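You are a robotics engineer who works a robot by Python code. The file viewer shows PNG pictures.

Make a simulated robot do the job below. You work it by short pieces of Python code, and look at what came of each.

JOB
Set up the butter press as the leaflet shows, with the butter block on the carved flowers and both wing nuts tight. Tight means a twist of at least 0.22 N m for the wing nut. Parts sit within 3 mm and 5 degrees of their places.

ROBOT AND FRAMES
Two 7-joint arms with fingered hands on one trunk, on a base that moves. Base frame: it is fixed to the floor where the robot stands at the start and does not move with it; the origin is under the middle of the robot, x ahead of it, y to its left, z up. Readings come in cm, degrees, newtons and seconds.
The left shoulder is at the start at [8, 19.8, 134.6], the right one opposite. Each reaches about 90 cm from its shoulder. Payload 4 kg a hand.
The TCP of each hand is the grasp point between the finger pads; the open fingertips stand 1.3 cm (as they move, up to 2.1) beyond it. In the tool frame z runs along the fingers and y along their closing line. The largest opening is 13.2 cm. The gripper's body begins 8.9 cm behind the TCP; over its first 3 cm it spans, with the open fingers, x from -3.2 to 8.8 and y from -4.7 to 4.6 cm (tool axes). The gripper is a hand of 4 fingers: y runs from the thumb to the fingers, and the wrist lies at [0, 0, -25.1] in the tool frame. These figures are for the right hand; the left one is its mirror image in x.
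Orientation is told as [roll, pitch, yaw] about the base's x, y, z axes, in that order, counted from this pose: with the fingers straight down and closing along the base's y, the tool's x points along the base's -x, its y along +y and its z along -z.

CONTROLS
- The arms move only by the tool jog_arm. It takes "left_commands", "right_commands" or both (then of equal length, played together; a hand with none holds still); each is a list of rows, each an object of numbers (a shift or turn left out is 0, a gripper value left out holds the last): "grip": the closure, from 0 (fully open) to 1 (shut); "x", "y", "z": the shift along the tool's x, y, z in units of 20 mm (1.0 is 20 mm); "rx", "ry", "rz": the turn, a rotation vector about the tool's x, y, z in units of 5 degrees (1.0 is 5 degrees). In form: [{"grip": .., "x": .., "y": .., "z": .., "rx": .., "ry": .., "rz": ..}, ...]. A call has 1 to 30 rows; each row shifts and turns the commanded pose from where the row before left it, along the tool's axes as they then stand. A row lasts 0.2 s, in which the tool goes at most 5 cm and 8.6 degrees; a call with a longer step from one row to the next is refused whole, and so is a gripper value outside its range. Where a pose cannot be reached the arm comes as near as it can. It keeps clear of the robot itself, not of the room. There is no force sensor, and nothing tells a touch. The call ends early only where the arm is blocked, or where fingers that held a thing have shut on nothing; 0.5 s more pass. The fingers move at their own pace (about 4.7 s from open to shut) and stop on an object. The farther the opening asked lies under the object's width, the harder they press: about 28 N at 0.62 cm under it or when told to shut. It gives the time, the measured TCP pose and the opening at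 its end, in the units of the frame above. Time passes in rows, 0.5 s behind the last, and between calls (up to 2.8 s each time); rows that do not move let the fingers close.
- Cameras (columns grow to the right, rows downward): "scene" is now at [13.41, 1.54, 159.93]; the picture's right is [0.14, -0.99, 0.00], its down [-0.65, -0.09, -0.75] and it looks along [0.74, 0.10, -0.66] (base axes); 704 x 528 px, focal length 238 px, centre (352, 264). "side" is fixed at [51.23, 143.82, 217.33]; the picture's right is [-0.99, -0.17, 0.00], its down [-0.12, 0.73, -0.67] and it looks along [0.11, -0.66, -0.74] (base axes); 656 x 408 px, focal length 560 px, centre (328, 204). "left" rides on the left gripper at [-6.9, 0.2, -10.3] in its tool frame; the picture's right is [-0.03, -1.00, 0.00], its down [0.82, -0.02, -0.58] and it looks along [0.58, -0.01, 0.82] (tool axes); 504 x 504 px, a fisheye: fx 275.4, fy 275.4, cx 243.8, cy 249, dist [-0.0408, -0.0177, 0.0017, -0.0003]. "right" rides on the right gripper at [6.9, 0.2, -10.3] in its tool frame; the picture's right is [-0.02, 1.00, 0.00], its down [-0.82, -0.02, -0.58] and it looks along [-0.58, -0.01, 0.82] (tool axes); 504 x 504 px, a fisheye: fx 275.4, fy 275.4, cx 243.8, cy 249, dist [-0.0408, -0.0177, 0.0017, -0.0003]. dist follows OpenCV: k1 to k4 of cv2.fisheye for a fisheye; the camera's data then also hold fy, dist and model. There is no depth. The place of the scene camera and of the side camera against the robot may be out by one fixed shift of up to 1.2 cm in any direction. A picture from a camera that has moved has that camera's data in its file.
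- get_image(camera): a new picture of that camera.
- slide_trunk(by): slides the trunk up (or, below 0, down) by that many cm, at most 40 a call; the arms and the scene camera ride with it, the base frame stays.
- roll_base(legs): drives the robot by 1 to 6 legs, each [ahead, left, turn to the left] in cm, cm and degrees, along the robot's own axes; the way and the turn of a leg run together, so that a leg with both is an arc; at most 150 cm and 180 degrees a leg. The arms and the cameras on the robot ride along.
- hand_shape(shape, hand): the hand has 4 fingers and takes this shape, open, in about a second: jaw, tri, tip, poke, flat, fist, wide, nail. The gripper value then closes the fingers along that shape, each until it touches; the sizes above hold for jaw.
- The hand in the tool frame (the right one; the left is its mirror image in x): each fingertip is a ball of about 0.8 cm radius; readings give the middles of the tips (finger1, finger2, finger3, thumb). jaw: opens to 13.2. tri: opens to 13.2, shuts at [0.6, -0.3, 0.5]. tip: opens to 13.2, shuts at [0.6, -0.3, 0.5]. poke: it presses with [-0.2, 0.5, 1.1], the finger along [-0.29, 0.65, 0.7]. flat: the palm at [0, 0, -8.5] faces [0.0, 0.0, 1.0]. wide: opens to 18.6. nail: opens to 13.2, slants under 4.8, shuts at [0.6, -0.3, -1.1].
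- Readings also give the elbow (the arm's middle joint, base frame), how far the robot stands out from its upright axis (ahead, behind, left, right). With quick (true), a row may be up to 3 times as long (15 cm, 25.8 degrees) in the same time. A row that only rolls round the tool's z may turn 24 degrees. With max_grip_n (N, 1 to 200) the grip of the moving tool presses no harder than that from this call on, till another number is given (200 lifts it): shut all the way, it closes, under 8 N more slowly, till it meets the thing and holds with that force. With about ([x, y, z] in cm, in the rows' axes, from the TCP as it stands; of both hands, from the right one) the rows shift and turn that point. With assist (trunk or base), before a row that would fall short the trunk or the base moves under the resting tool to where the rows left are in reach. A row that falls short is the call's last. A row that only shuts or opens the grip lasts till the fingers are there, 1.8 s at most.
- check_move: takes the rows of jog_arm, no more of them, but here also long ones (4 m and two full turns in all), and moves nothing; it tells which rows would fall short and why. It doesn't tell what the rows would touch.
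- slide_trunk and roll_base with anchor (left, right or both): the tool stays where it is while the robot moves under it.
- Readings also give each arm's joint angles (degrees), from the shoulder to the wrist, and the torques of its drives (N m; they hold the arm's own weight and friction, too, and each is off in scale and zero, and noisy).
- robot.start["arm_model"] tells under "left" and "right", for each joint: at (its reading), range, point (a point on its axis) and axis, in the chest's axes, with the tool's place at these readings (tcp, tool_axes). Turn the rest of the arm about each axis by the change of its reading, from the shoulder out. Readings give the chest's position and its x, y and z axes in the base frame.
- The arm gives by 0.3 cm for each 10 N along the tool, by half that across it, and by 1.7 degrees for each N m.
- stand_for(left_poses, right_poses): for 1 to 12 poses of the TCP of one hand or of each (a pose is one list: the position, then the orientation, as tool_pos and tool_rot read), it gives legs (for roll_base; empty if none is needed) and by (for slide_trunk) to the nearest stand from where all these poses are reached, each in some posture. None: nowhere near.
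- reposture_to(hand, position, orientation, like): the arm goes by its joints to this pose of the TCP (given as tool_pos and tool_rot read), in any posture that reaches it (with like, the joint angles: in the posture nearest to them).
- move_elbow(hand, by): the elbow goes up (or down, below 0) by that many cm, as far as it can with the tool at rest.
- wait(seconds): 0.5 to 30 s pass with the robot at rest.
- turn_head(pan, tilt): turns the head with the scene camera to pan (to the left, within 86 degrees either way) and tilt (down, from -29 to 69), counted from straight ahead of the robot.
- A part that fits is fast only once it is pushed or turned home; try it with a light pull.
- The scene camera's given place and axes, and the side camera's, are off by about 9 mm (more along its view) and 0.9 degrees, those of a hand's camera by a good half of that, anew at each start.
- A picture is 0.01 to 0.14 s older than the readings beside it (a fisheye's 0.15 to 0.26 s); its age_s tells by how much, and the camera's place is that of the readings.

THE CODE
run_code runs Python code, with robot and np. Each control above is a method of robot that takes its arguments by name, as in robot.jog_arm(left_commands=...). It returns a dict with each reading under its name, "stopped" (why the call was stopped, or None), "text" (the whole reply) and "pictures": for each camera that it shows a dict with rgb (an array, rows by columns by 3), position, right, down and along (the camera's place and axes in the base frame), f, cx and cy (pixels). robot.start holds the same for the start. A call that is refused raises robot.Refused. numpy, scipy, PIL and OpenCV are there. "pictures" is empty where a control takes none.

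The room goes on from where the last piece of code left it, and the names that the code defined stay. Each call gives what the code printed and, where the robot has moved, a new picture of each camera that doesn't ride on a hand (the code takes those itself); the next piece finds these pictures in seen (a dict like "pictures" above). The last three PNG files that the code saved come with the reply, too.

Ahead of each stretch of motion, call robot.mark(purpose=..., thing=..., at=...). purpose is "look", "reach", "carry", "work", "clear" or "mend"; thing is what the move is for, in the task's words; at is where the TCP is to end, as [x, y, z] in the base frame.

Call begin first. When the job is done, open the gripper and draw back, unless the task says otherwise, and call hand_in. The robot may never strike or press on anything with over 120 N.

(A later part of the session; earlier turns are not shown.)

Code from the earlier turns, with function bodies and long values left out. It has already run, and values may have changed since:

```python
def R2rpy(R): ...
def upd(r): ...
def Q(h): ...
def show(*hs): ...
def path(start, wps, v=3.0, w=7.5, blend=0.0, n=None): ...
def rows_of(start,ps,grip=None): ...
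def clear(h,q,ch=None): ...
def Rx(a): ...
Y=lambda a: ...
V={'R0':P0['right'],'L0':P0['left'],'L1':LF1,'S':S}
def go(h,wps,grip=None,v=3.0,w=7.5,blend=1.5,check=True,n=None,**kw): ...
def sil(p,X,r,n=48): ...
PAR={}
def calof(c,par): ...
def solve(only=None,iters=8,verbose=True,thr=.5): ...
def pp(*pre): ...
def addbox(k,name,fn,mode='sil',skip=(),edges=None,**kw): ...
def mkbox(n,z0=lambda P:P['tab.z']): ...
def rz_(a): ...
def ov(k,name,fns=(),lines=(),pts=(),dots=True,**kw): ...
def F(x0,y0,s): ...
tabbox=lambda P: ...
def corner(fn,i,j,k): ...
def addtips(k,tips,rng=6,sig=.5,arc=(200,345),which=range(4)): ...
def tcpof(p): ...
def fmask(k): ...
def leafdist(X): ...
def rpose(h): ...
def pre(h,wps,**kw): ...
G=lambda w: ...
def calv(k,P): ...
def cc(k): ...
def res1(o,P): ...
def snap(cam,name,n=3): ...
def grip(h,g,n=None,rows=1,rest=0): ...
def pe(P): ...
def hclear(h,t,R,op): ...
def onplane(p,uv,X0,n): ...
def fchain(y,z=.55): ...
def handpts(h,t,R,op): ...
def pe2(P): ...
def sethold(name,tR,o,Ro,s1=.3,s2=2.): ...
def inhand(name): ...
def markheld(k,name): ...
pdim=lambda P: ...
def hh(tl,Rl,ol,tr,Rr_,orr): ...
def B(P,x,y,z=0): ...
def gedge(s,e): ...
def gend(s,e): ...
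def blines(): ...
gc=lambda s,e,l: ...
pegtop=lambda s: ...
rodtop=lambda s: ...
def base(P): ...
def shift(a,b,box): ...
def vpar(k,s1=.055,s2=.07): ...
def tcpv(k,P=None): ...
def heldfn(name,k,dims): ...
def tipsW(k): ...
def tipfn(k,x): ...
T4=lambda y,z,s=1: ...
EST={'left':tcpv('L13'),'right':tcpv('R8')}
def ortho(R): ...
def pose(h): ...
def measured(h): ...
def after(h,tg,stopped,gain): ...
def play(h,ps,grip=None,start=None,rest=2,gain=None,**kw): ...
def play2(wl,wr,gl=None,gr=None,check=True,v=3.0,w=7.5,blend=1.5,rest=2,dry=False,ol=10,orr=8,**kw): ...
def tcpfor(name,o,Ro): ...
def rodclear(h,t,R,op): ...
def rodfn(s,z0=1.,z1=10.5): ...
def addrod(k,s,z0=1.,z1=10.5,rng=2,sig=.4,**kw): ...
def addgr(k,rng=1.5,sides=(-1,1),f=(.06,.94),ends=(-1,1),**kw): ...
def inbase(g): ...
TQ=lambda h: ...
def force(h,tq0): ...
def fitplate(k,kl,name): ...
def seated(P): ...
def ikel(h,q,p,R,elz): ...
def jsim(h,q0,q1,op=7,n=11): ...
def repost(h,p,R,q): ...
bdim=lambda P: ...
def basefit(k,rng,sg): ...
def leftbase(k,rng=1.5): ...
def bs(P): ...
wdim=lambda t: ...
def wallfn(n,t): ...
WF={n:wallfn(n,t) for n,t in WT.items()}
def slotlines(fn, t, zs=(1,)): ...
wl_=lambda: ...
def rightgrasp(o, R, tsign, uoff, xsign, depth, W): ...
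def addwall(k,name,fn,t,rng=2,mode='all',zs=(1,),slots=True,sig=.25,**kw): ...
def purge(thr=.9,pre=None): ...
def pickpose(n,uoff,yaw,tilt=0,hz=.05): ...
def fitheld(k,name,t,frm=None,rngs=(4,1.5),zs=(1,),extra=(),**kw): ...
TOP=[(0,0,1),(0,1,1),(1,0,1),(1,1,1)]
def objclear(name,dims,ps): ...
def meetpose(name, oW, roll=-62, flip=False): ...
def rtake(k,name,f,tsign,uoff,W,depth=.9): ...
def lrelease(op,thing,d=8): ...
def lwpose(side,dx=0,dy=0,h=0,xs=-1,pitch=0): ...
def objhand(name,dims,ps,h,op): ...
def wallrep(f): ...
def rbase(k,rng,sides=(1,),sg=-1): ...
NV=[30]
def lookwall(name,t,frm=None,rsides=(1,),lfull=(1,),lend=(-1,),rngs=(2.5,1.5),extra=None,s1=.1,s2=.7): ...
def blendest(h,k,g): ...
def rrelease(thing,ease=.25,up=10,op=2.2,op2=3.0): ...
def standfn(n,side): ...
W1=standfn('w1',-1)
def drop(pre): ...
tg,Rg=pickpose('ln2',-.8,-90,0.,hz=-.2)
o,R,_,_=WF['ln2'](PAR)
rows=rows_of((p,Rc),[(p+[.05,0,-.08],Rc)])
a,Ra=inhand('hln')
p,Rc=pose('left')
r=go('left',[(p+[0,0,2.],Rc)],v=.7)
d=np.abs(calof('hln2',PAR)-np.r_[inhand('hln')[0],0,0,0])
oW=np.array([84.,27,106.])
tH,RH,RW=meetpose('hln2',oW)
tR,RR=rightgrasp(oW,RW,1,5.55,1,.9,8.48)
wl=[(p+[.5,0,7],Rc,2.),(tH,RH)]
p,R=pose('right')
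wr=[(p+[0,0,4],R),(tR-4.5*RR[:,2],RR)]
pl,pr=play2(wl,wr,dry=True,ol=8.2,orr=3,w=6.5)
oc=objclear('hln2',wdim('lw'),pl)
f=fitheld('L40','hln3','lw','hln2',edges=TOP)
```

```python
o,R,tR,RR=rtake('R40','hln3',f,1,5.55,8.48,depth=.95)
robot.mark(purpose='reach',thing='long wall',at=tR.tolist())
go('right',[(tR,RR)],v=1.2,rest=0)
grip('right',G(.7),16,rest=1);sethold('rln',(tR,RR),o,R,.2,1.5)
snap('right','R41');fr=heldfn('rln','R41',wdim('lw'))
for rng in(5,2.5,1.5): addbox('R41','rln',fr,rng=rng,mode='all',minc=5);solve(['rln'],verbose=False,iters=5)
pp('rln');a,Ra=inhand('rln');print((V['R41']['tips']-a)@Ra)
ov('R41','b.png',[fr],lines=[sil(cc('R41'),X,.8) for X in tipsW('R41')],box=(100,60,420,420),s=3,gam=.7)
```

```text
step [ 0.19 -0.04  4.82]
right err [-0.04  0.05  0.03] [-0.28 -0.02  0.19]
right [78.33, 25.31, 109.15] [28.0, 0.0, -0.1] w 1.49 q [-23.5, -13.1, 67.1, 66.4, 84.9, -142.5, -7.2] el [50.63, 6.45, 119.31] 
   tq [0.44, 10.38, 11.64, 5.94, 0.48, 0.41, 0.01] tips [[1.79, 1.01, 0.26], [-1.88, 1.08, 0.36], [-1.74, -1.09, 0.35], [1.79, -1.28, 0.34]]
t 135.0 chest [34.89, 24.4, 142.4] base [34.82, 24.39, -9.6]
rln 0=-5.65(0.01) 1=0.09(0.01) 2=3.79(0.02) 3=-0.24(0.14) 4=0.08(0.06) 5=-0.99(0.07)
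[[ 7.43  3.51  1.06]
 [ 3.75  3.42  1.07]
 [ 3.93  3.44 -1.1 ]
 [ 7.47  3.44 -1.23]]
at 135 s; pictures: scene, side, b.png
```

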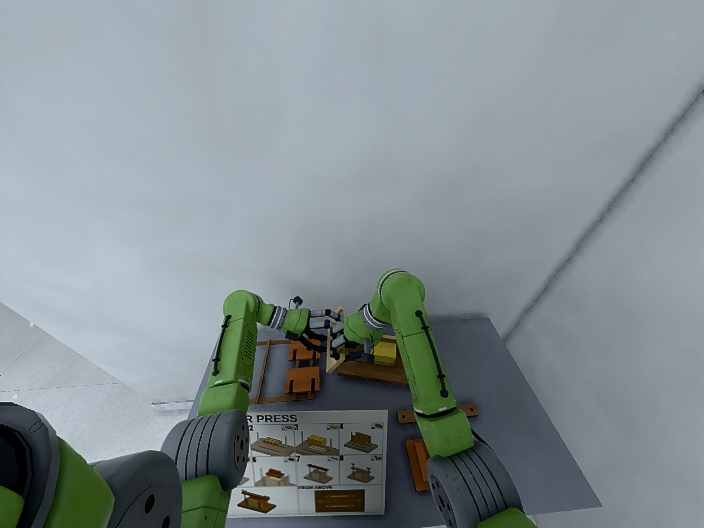

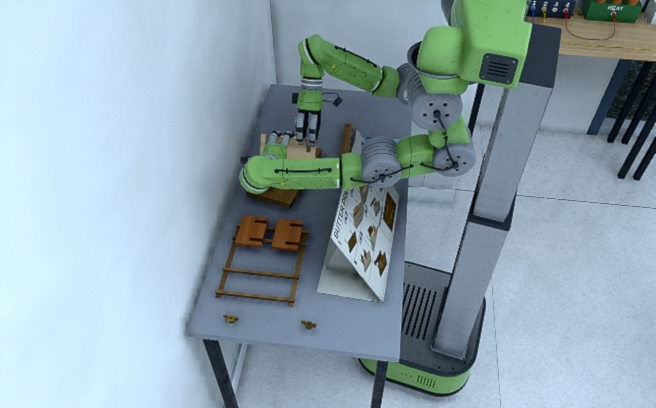

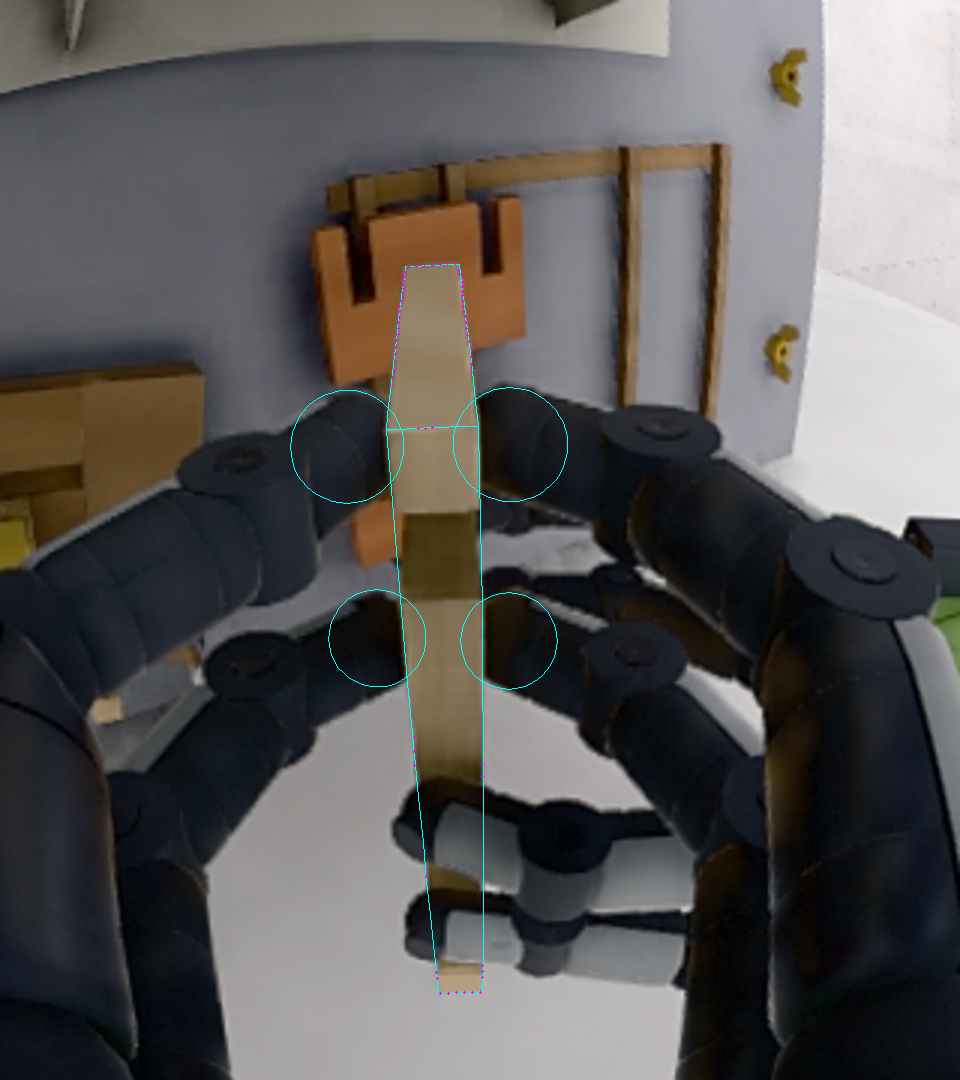

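```python
lrelease(9.8,'long wall')
snap('right','R42');snap('left','L42');NV[0]=42
a,Ra=inhand('rln');tt,R=tcpv('R42');sethold('rln2',(tt,R),tt+R@a,R@Ra,.2,1.5);fr=heldfn('rln2','R42',wdim('lw'))
for rng in(6,3,1.5):
    addbox('R42','rln2',fr,rng=rng,mode='all',minc=5);addwall('L42','rln2',fr,'lw',rng=min(rng,4),mode='sil');leftbase('L42');solve(['rln2','v_R42','v_L42'],verbose=rng<2,thr=.7,iters=5)
pp('rln2');a,Ra=inhand('rln2');print((V['R42']['tips']-a)@Ra)
ov('R42','b.png',[fr],box=(100,60,420,420),s=2.5,gam=.7);ov('L42','a.png',[fr,base],box=(40,40,440,360),s=2.5,gam=.7)
t1,R1=tcpfor('rln2',*lwpose(1,dy=.35,h=.8));print(t1,R2rpy(R1))
w=[([80,16,108],Rx(12)@Y(22)),(t1+[-.5,.5,14],R1),(t1+[0,0,8],R1,2.5),(t1,R1,1.5)]
ps=path(pose('right'),w,blend=1.5,w=6.5);pre('right',w);print(objclear('rln2',wdim('lw'),ps),objhand('rln2',wdim('lw'),ps,'left',9.8),min(rodclear('right',*a,1) for a in ps),rodclear('right',*tcpfor('rln2',*lwpose(1,h=-.8)),3))
```

```text
left [84.76, 27.33, 105.98] [-61.5, 2.2, -1.5] w 9.38 q [19.1, -22.6, 85.5, 25.5, 104.2, -124.5, 128.6] el [55.54, 44.58, 122.63] 
   tq [-0.3, 8.83, 12.96, 6.14, 0.97, 0.49, -0.11] tips [[-1.79, 5.7, 0.61], [1.8, 5.55, 0.52], [1.78, -5.67, 0.48], [-1.79, -5.68, 0.49]]
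t 136.4 chest [34.89, 24.4, 142.4] base [34.82, 24.39, -9.6]
left err [-0.06 -0.01 -0.07] [-0.04  0.02  0.03]
right [78.33, 25.31, 109.14] [28.0, 0.0, -0.1] w 1.49 q [-23.5, -13.1, 67.3, 66.3, 85.0, -142.7, -7.0] el [50.63, 6.45, 119.31] 
   tq [0.51, 10.9, 11.88, 6.32, 0.52, 0.56, -0.02] tips [[1.79, 1.01, 0.26], [-1.72, 1.14, 0.33], [-1.74, -1.09, 0.35], [1.79, -1.28, 0.34]]
t 138.1 chest [34.9, 24.41, 142.35] base [34.82, 24.39, -9.6]
n 24 med res 0.18 bad: []
rln2 0=-5.62(0.01) 1=0.04(0.01) 2=3.84(0.02) 3=1.36(0.14) 4=0.40(0.05) 5=-0.28(0.07)
[[ 7.41  3.54  1.06]
 [ 3.9   3.5   1.11]
 [ 3.93  3.43 -1.12]
 [ 7.46  3.41 -1.23]]
[84.65  7.18 91.59] [ 1.13 -0.48 78.08]
right        20 q [ -13.   13.   18.   72.   48. -131. -116.] maxerr 0.00 minclear 5.5 end 5.5 el [ 55.   5. 113.]
[10.6  2.6 10.1] 7.5 2.0058895566494304 1.9685728198538341
at 138 s; pictures: scene, side, b.png, a.png
```

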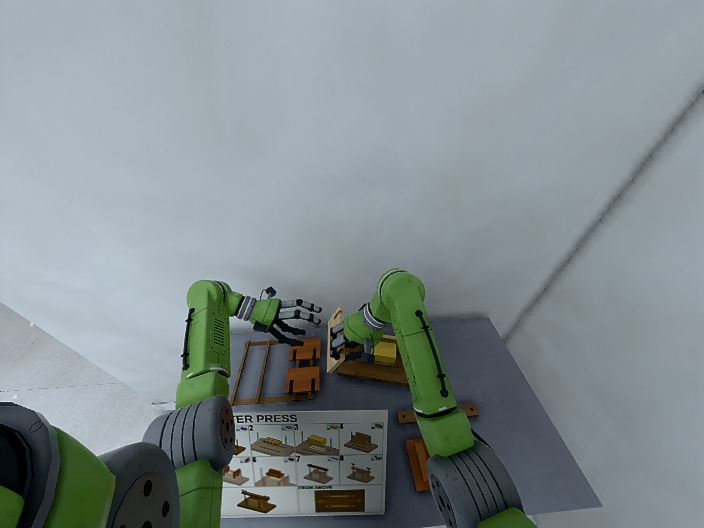

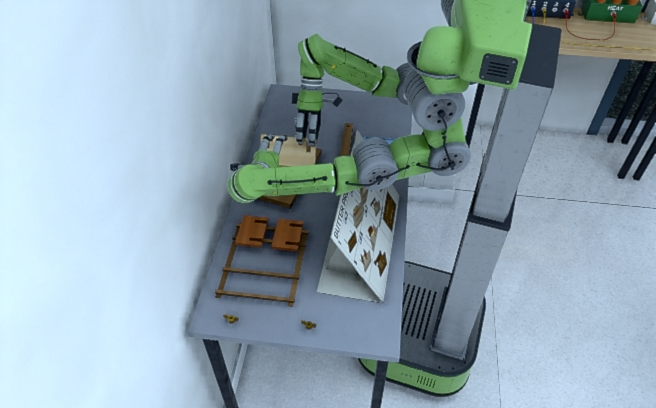

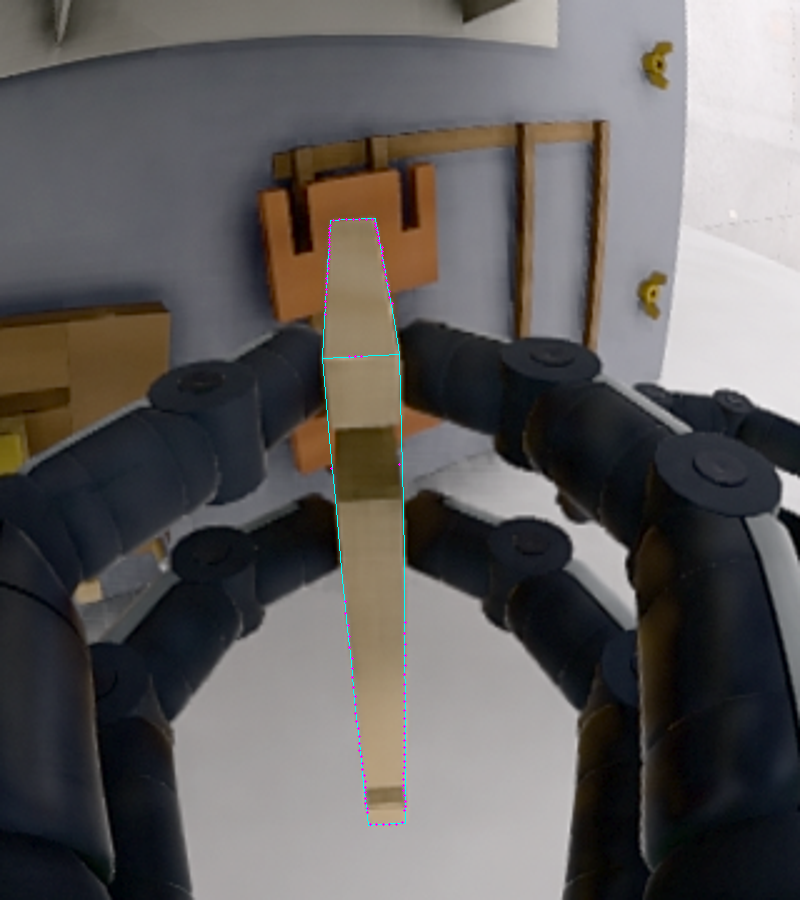

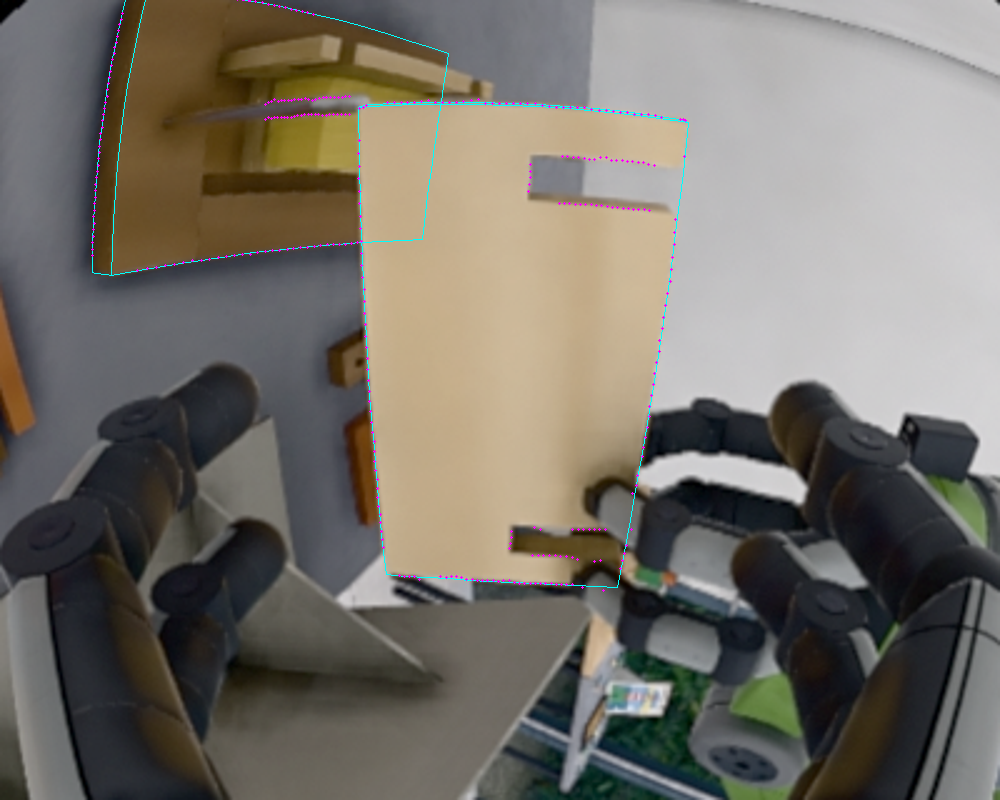

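```python
robot.mark(purpose='carry',thing='long wall',at=(t1-[0,0,1.3]).tolist())
t1,R1=tcpfor('rln2',*lwpose(1,dy=.2,h=.6));w=[([80,16,108],Rx(12)@Y(22)),(t1+[-.5,.5,14],R1),(t1+[-.2,0,8],R1,2.5),(t1,R1,1.4)]
go('right',w,w=6.5,rest=3);show('right')
def ex1(k,kl,rng):
    addbox(k,'w1',W1,rng=rng,mode='all',minc=5,sig=.35);addbox(kl,'w1',W1,rng=1.5,mode='all',minc=5,sig=.35)
k,kl,fr=lookwall('rln3','lw','rln2',rsides=(),lfull=(),lend=(1,),rngs=(4,2.5,1.5),s1=.15,s2=1.,extra=ex1)
ov(k,'b.png',[fr,base,W1],lines=blines()[:8],box=(60,0,460,420),s=2.7,gam=.7);ov(kl,'a.png',[fr,base],lines=blines(),box=(70,20,270,160),s=6,gam=.7)
```

```text
right err [-0.11 -0.05 -0.13] [ 0.07  0.05 -0.03]
right [84.62, 7.18, 91.29] [1.2, -0.5, 78.0] w 1.48 q [-13.4, 13.5, 15.7, 73.0, 47.6, -129.6, -117.1] el [54.35, 4.53, 113.29] 
   tq [0.58, 13.4, 10.46, 6.76, -0.02, 0.1, 0.0] tips [[1.79, 1.01, 0.26], [-1.79, 1.18, 0.42], [-1.82, -0.97, 0.25], [1.79, -1.28, 0.34]]
t 143.1 chest [34.89, 24.37, 142.73] base [34.82, 24.39, -9.6]
n 39 med res 0.19 bad: [(('L43', 'rln3(1, 1, 0)'), 0.8), (('R43', 'w1(2, 0, 0)'), 0.9), (('L43', 'w1(1, 0, 0)'), 0.7)]
rln3 0=-5.60(0.01) 1=0.12(0.01) 2=3.89(0.02) 3=1.05(0.10) 4=-0.14(0.16) 5=-1.20(0.06)
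bottom ends, top ends (base frame)
 [[ 8.12  4.03  0.41]
 [-8.04  3.7   0.34]
 [ 8.08  4.18  8.89]
 [-8.07  3.85  8.82]]
at 143 s; pictures: scene, side, b.png, a.png
```

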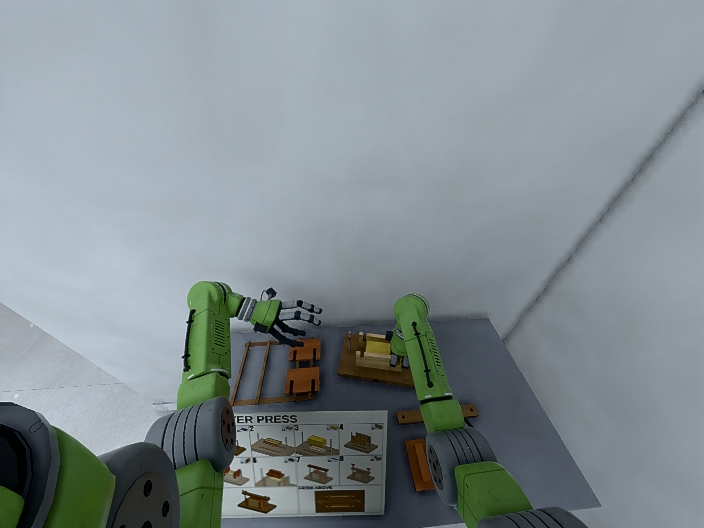

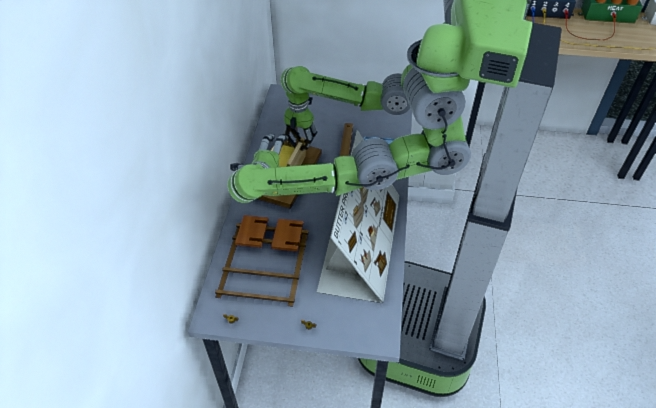

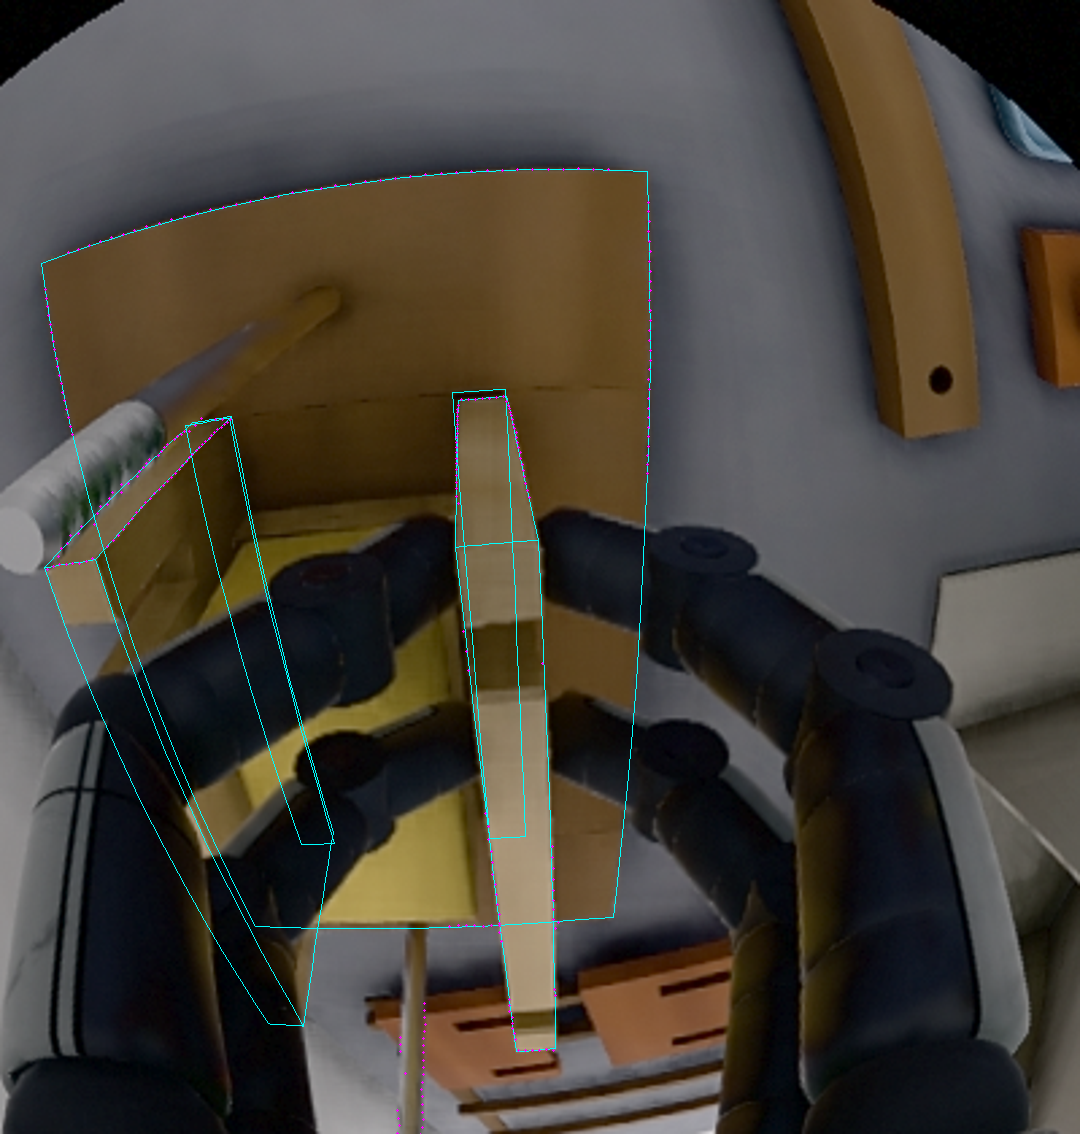

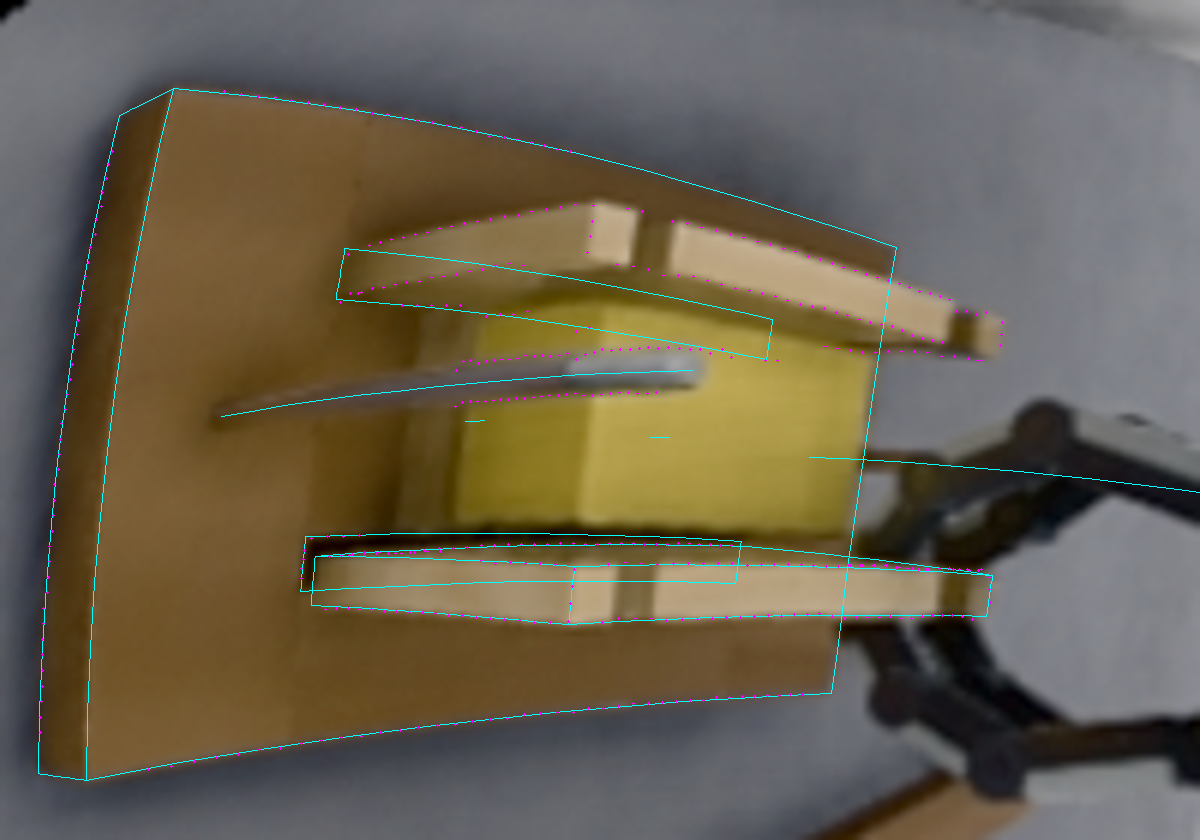

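```python
import inspect
EST['right']=tcpv(k)
tg=tcpfor('rln3',*lwpose(1,h=.22))
print(pose('right')[0],tg[0],R2rpy(tg[1]))
robot.mark(purpose='carry',thing='long wall',at=(tg[0]-[0,0,.7]).tolist())
go('right',[tg],n=2)
k,kl,fr=lookwall('rln4','lw','rln3',rsides=(),lfull=(),lend=(1,),extra=ex1)
ov(k,'a.png',[fr,W1],lines=blines(),s=2,gam=.8);ov(kl,'b.png',[fr,W1],lines=blines(),s=2,gam=.8)
print(tcpv(k)[0]-pose('right')[0])
```

```text
[84.76  7.19 91.2 ] [85.02  7.14 91.07] [ 2.19 -0.3  76.89]
right err [0.02 0.01 0.06] [-0.26  0.18  0.16]
n 41 med res 0.22 bad: [(('R44', 'rod11'), 1.1), (('L44', 'ge1-1'), 1.1), (('R44', 'w1(1, 0, 1)'), 0.8), (('R44', 'w1(2, 0, 0)'), 0.9), (('R44', 'w1(0, 0, 0)'), 1.2)]
rln4 0=-5.60(0.01) 1=0.13(0.01) 2=3.87(0.02) 3=-0.08(0.10) 4=0.15(0.15) 5=-0.08(0.05)
bottom ends, top ends (base frame)
 [[ 8.08  3.69  0.24]
 [-8.08  3.62  0.32]
 [ 8.12  3.66  8.72]
 [-8.03  3.59  8.8 ]]
[0.02 0.03 0.06]
at 144 s; pictures: scene, side, a.png, b.png
```

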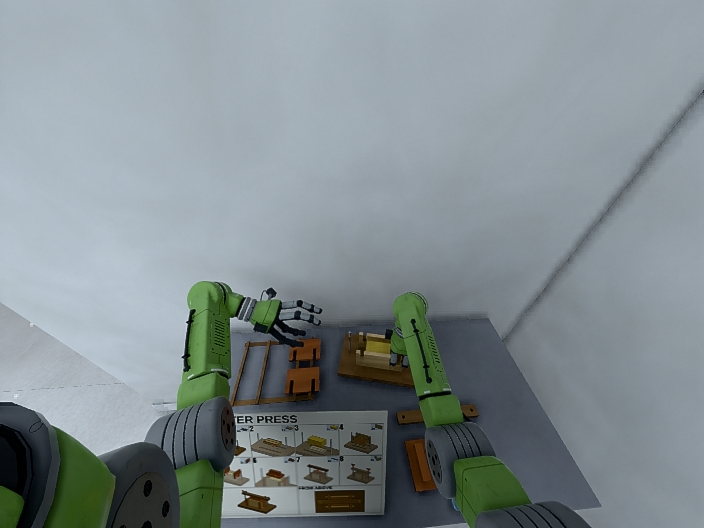

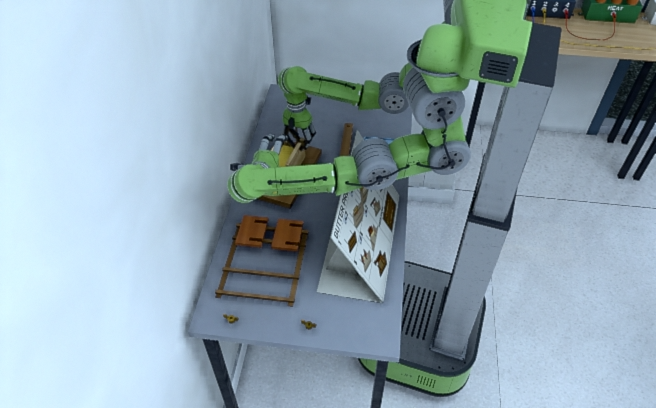

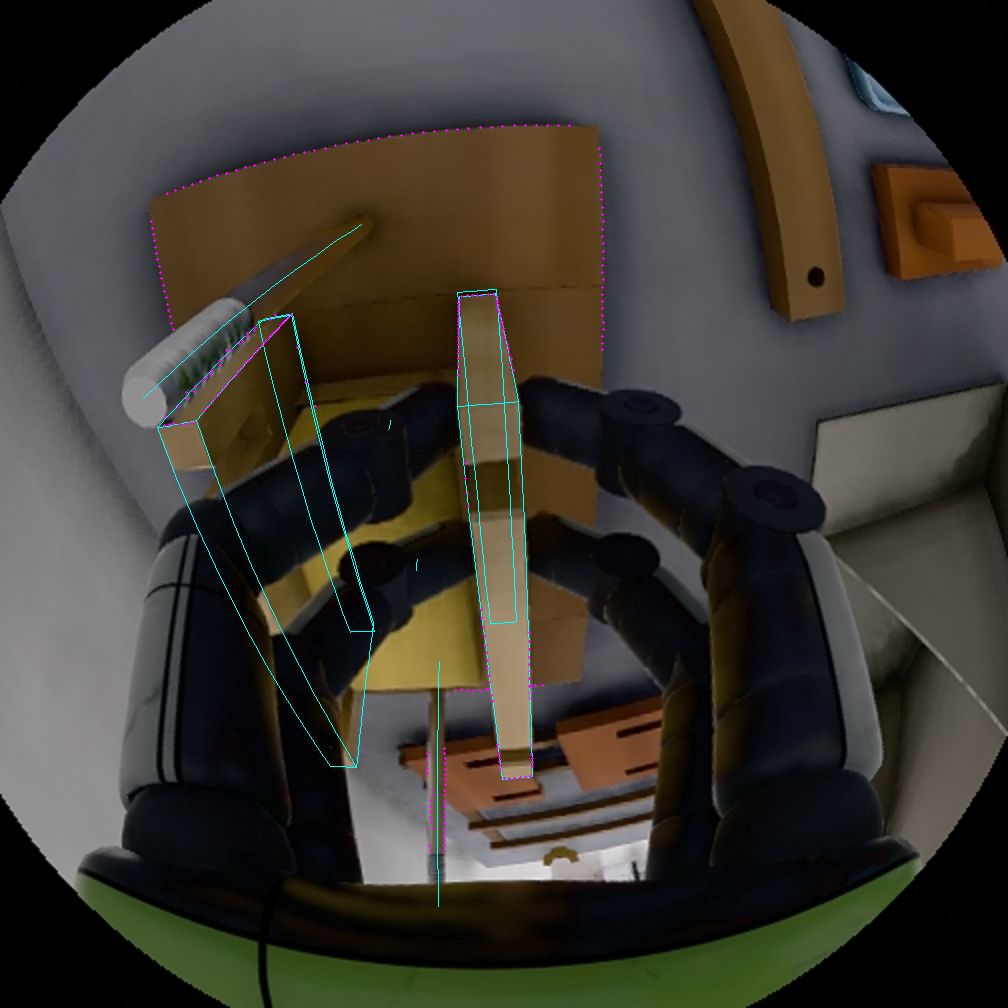

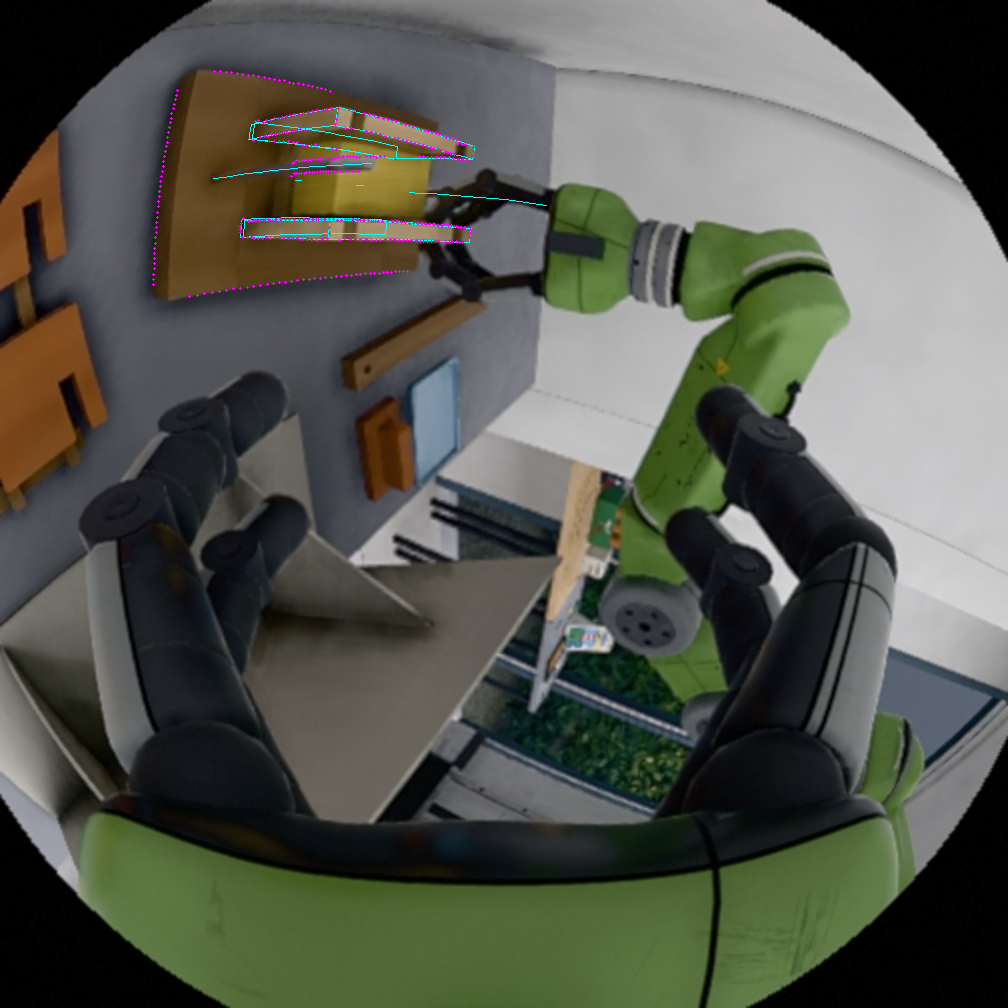

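```python
blendest('right',k,.8);tq0=TQ('right')
go('right',[tcpfor('rln4',*lwpose(1,h=.08))+(.2,),tcpfor('rln4',*lwpose(1,h=-.4))+(.25,)],blend=0)
print('F',force('right',tq0))
k,kl,fr=lookwall('rln5','lw','rln4',rsides=(),lfull=(),lend=(),extra=ex1)
ov(k,'a.png',[fr,W1],lines=blines(),s=2,gam=.8);ov(kl,'b.png',[fr,W1],box=(60,20,260,170),s=5,gam=.8)
print(tcpv(k)[0]-pose('right')[0])
```

```text
right err [-0.06 -0.05  0.05] [ 0.01 -0.16 -0.25]
F [-0.12 -0.04  0.3 ]
n 39 med res 0.21 bad: [(('R45', 'w1(0, 0, 0)'), 1.0), (('R45', 'w1(1, 0, 1)'), 0.7)]
rln5 0=-5.62(0.01) 1=0.13(0.01) 2=3.85(0.01) 3=0.11(0.10) 4=0.30(0.06) 5=0.03(0.06)
bottom ends, top ends (base frame)
 [[ 8.11  3.57 -0.39]
 [-8.05  3.63 -0.32]
 [ 8.15  3.59  8.08]
 [-8.01  3.65  8.16]]
[-0.01  0.03  0.02]
at 145 s; pictures: scene, side, a.png, b.png
```

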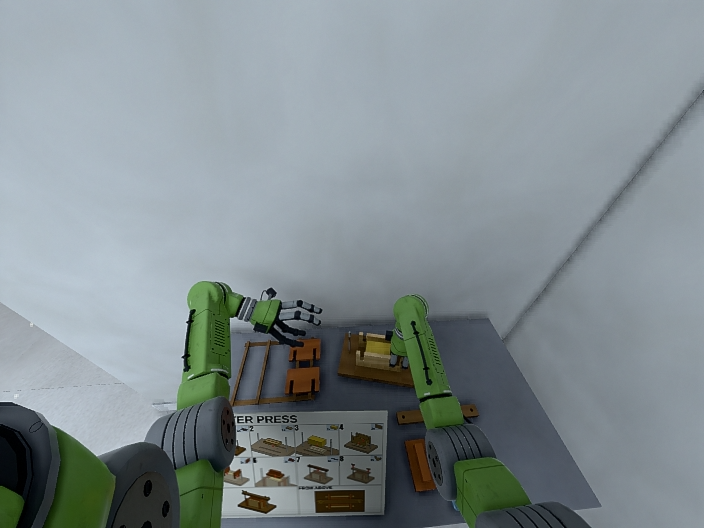

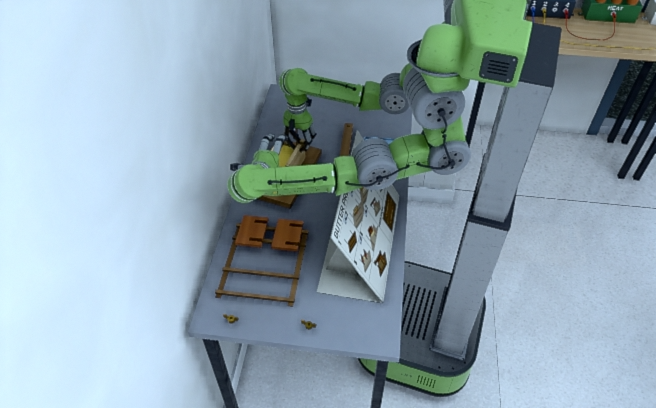

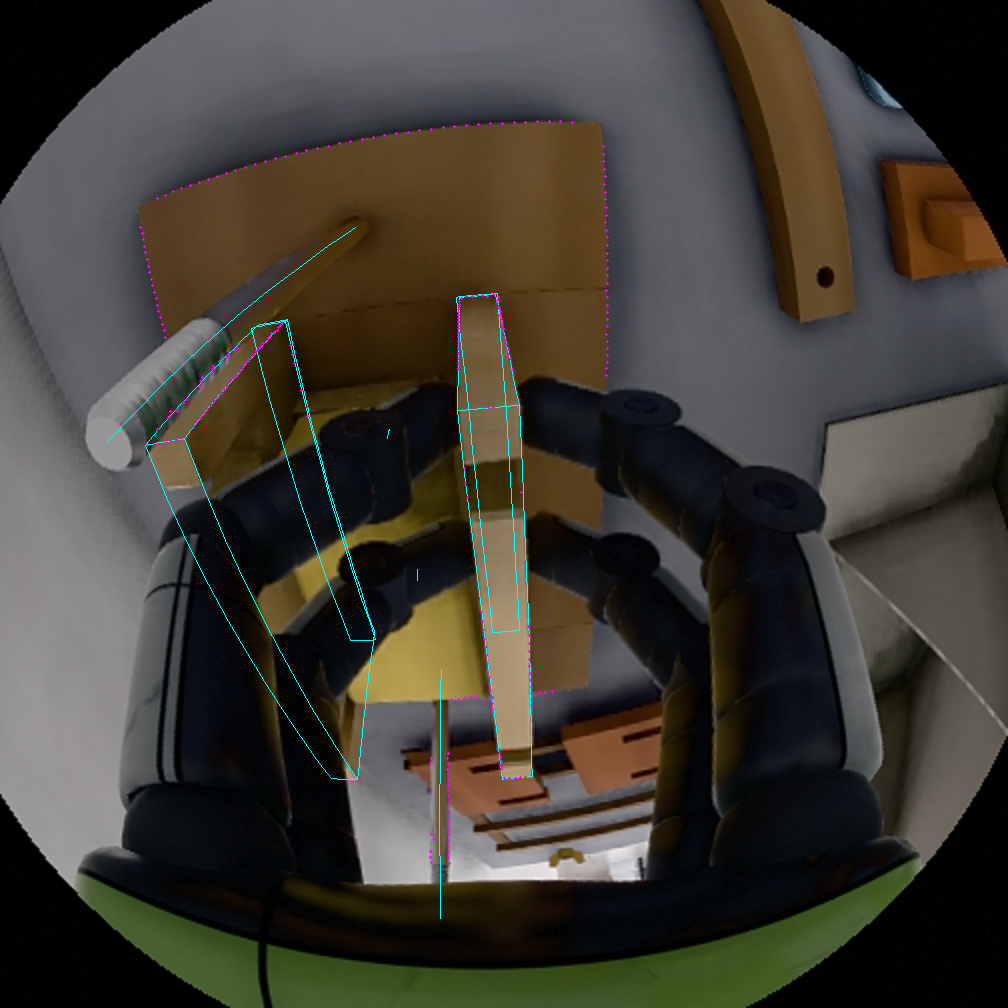

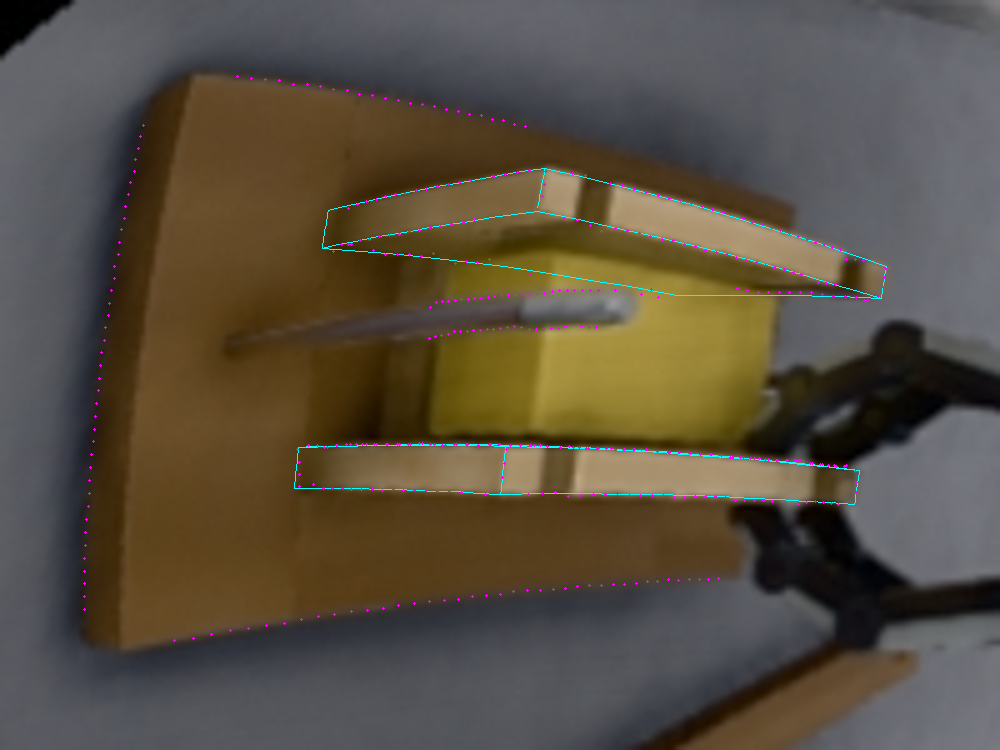

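```python
t,R=pose('right');robot.mark(purpose='work',thing='long wall',at=(t-[0,0,.45]).tolist())
go('right',[(t-[0,0,.5],R,.25)],blend=0)
print('F',force('right',tq0))
k,kl,fr=lookwall('rln6','lw','rln5',rsides=(),lfull=(),lend=(),extra=ex1)
```

```text
right err [0.1  0.05 0.34] [ 0.03 -0.25 -0.24]
F [ 0.52  1.13 -5.87]
n 38 med res 0.25 bad: [(('R46', 'w1(0, 0, 0)'), 0.8), (('R46', 'w1(1, 0, 1)'), 0.7), (('R46', 'w1(2, 0, 0)'), 0.8)]
rln6 0=-5.67(0.01) 1=0.19(0.01) 2=3.84(0.02) 3=-0.33(0.10) 4=-0.48(0.07) 5=-0.32(0.06)
bottom ends, top ends (base frame)
 [[ 8.18  3.58 -0.52]
 [-7.97  3.55 -0.59]
 [ 8.14  3.57  7.96]
 [-8.01  3.54  7.88]]
at 146 s; pictures: scene, side
```

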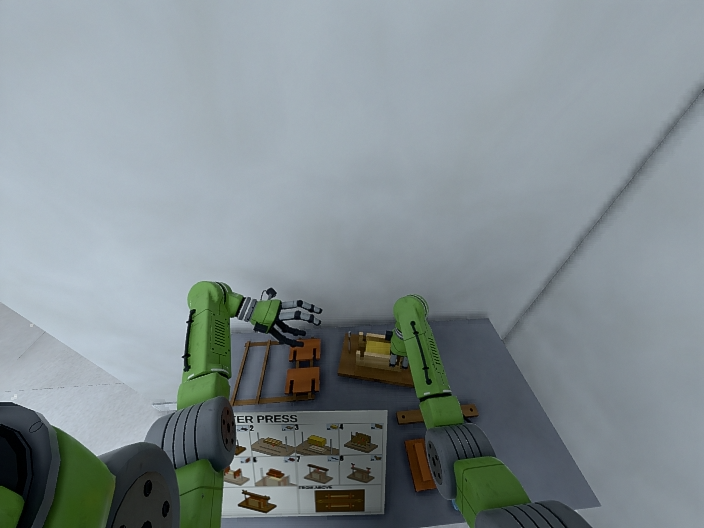

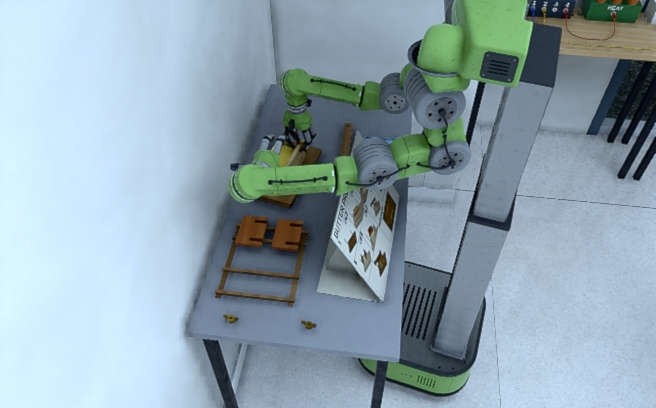

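```python
rrelease('long wall')
W2=standfn('w2',1)
NV[0]+=1;k,kl='R%d'%NV[0],'L%d'%NV[0];snap('right',k);snap('left',kl)
for rng in(2.5,1.5):
    rbase(k,max(rng,1.5),sides=());leftbase(kl)
    for n,f in(('w1',W1),('w2',W2)):
        addbox(k,n,f,rng=rng,mode='all',minc=5,sig=.35);addbox(kl,n,f,rng=min(rng,2),mode='all',minc=5,sig=.35)
    solve(['w2','v_'+k,'v_'+kl],thr=.7,iters=5)
pp('w1','w2');wallrep(W2)
ov(k,'a.png',[W1,W2],s=2,gam=.8);ov(kl,'b.png',[W2,W1],box=(60,20,260,170),s=5,gam=.8);show()
```

```text
right err [0.02 0.04 0.04] [ 0.13 -0.12 -0.21]
n 41 med res 0.17 bad: [(('R47', 'rod1-1'), 1.4), (('R47', 'rod11'), 0.9), (('L47', 'w1(0, 0, 0)'), 1.0), (('L47', 'w1(1, 0, 0)'), 0.8), (('L47', 'w2(2, 1, 0)'), 1.1)]
n 42 med res 0.15 bad: [(('R47', 'rod11'), 0.8), (('L47', 'w1(2, 1, 0)'), 1.1)]
w1 x=0.01(0.01) y=-0.04(0.02) z=-0.52(0.02) a=0.08(0.07) r=0.04(0.13)
w2 x=0.04(0.02) y=-0.06(0.02) z=-0.50(0.02) a=0.03(0.08) r=-0.03(0.16)
bottom ends, top ends (base frame)
 [[-8.03  3.56 -0.5 ]
 [ 8.12  3.56 -0.5 ]
 [-8.03  3.56  7.98]
 [ 8.12  3.57  7.98]]
left [85.09, 34.38, 109.72] [-61.5, 2.2, -1.5] w 9.38 q [28.3, -17.5, 85.0, 26.0, 117.3, -143.5, 141.5] el [56.61, 46.34, 123.54] 
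   tq [-0.23, 9.22, 13.29, 6.14, 0.95, 0.61, -0.11] tips [[-1.79, 5.7, 0.61], [1.8, 5.55, 0.52], [1.78, -5.67, 0.48], [-1.79, -5.68, 0.49]]
right [85.08, 7.26, 100.0] [2.1, -0.7, 76.7] w 2.96 q [-13.1, 9.9, 33.5, 70.0, 66.1, -153.5, -97.5] el [56.19, 4.83, 116.29] 
   tq [0.05, 13.95, 10.8, 5.77, 0.05, -0.07, 0.06] tips [[1.76, 2.3, 0.51], [-1.82, 2.18, 0.55], [-1.81, -2.41, 0.5], [1.78, -2.28, 0.52]]
t 149.5 chest [34.76, 24.46, 142.75] base [34.82, 24.39, -9.6]
at 149 s; pictures: scene, side, a.png, b.png
```

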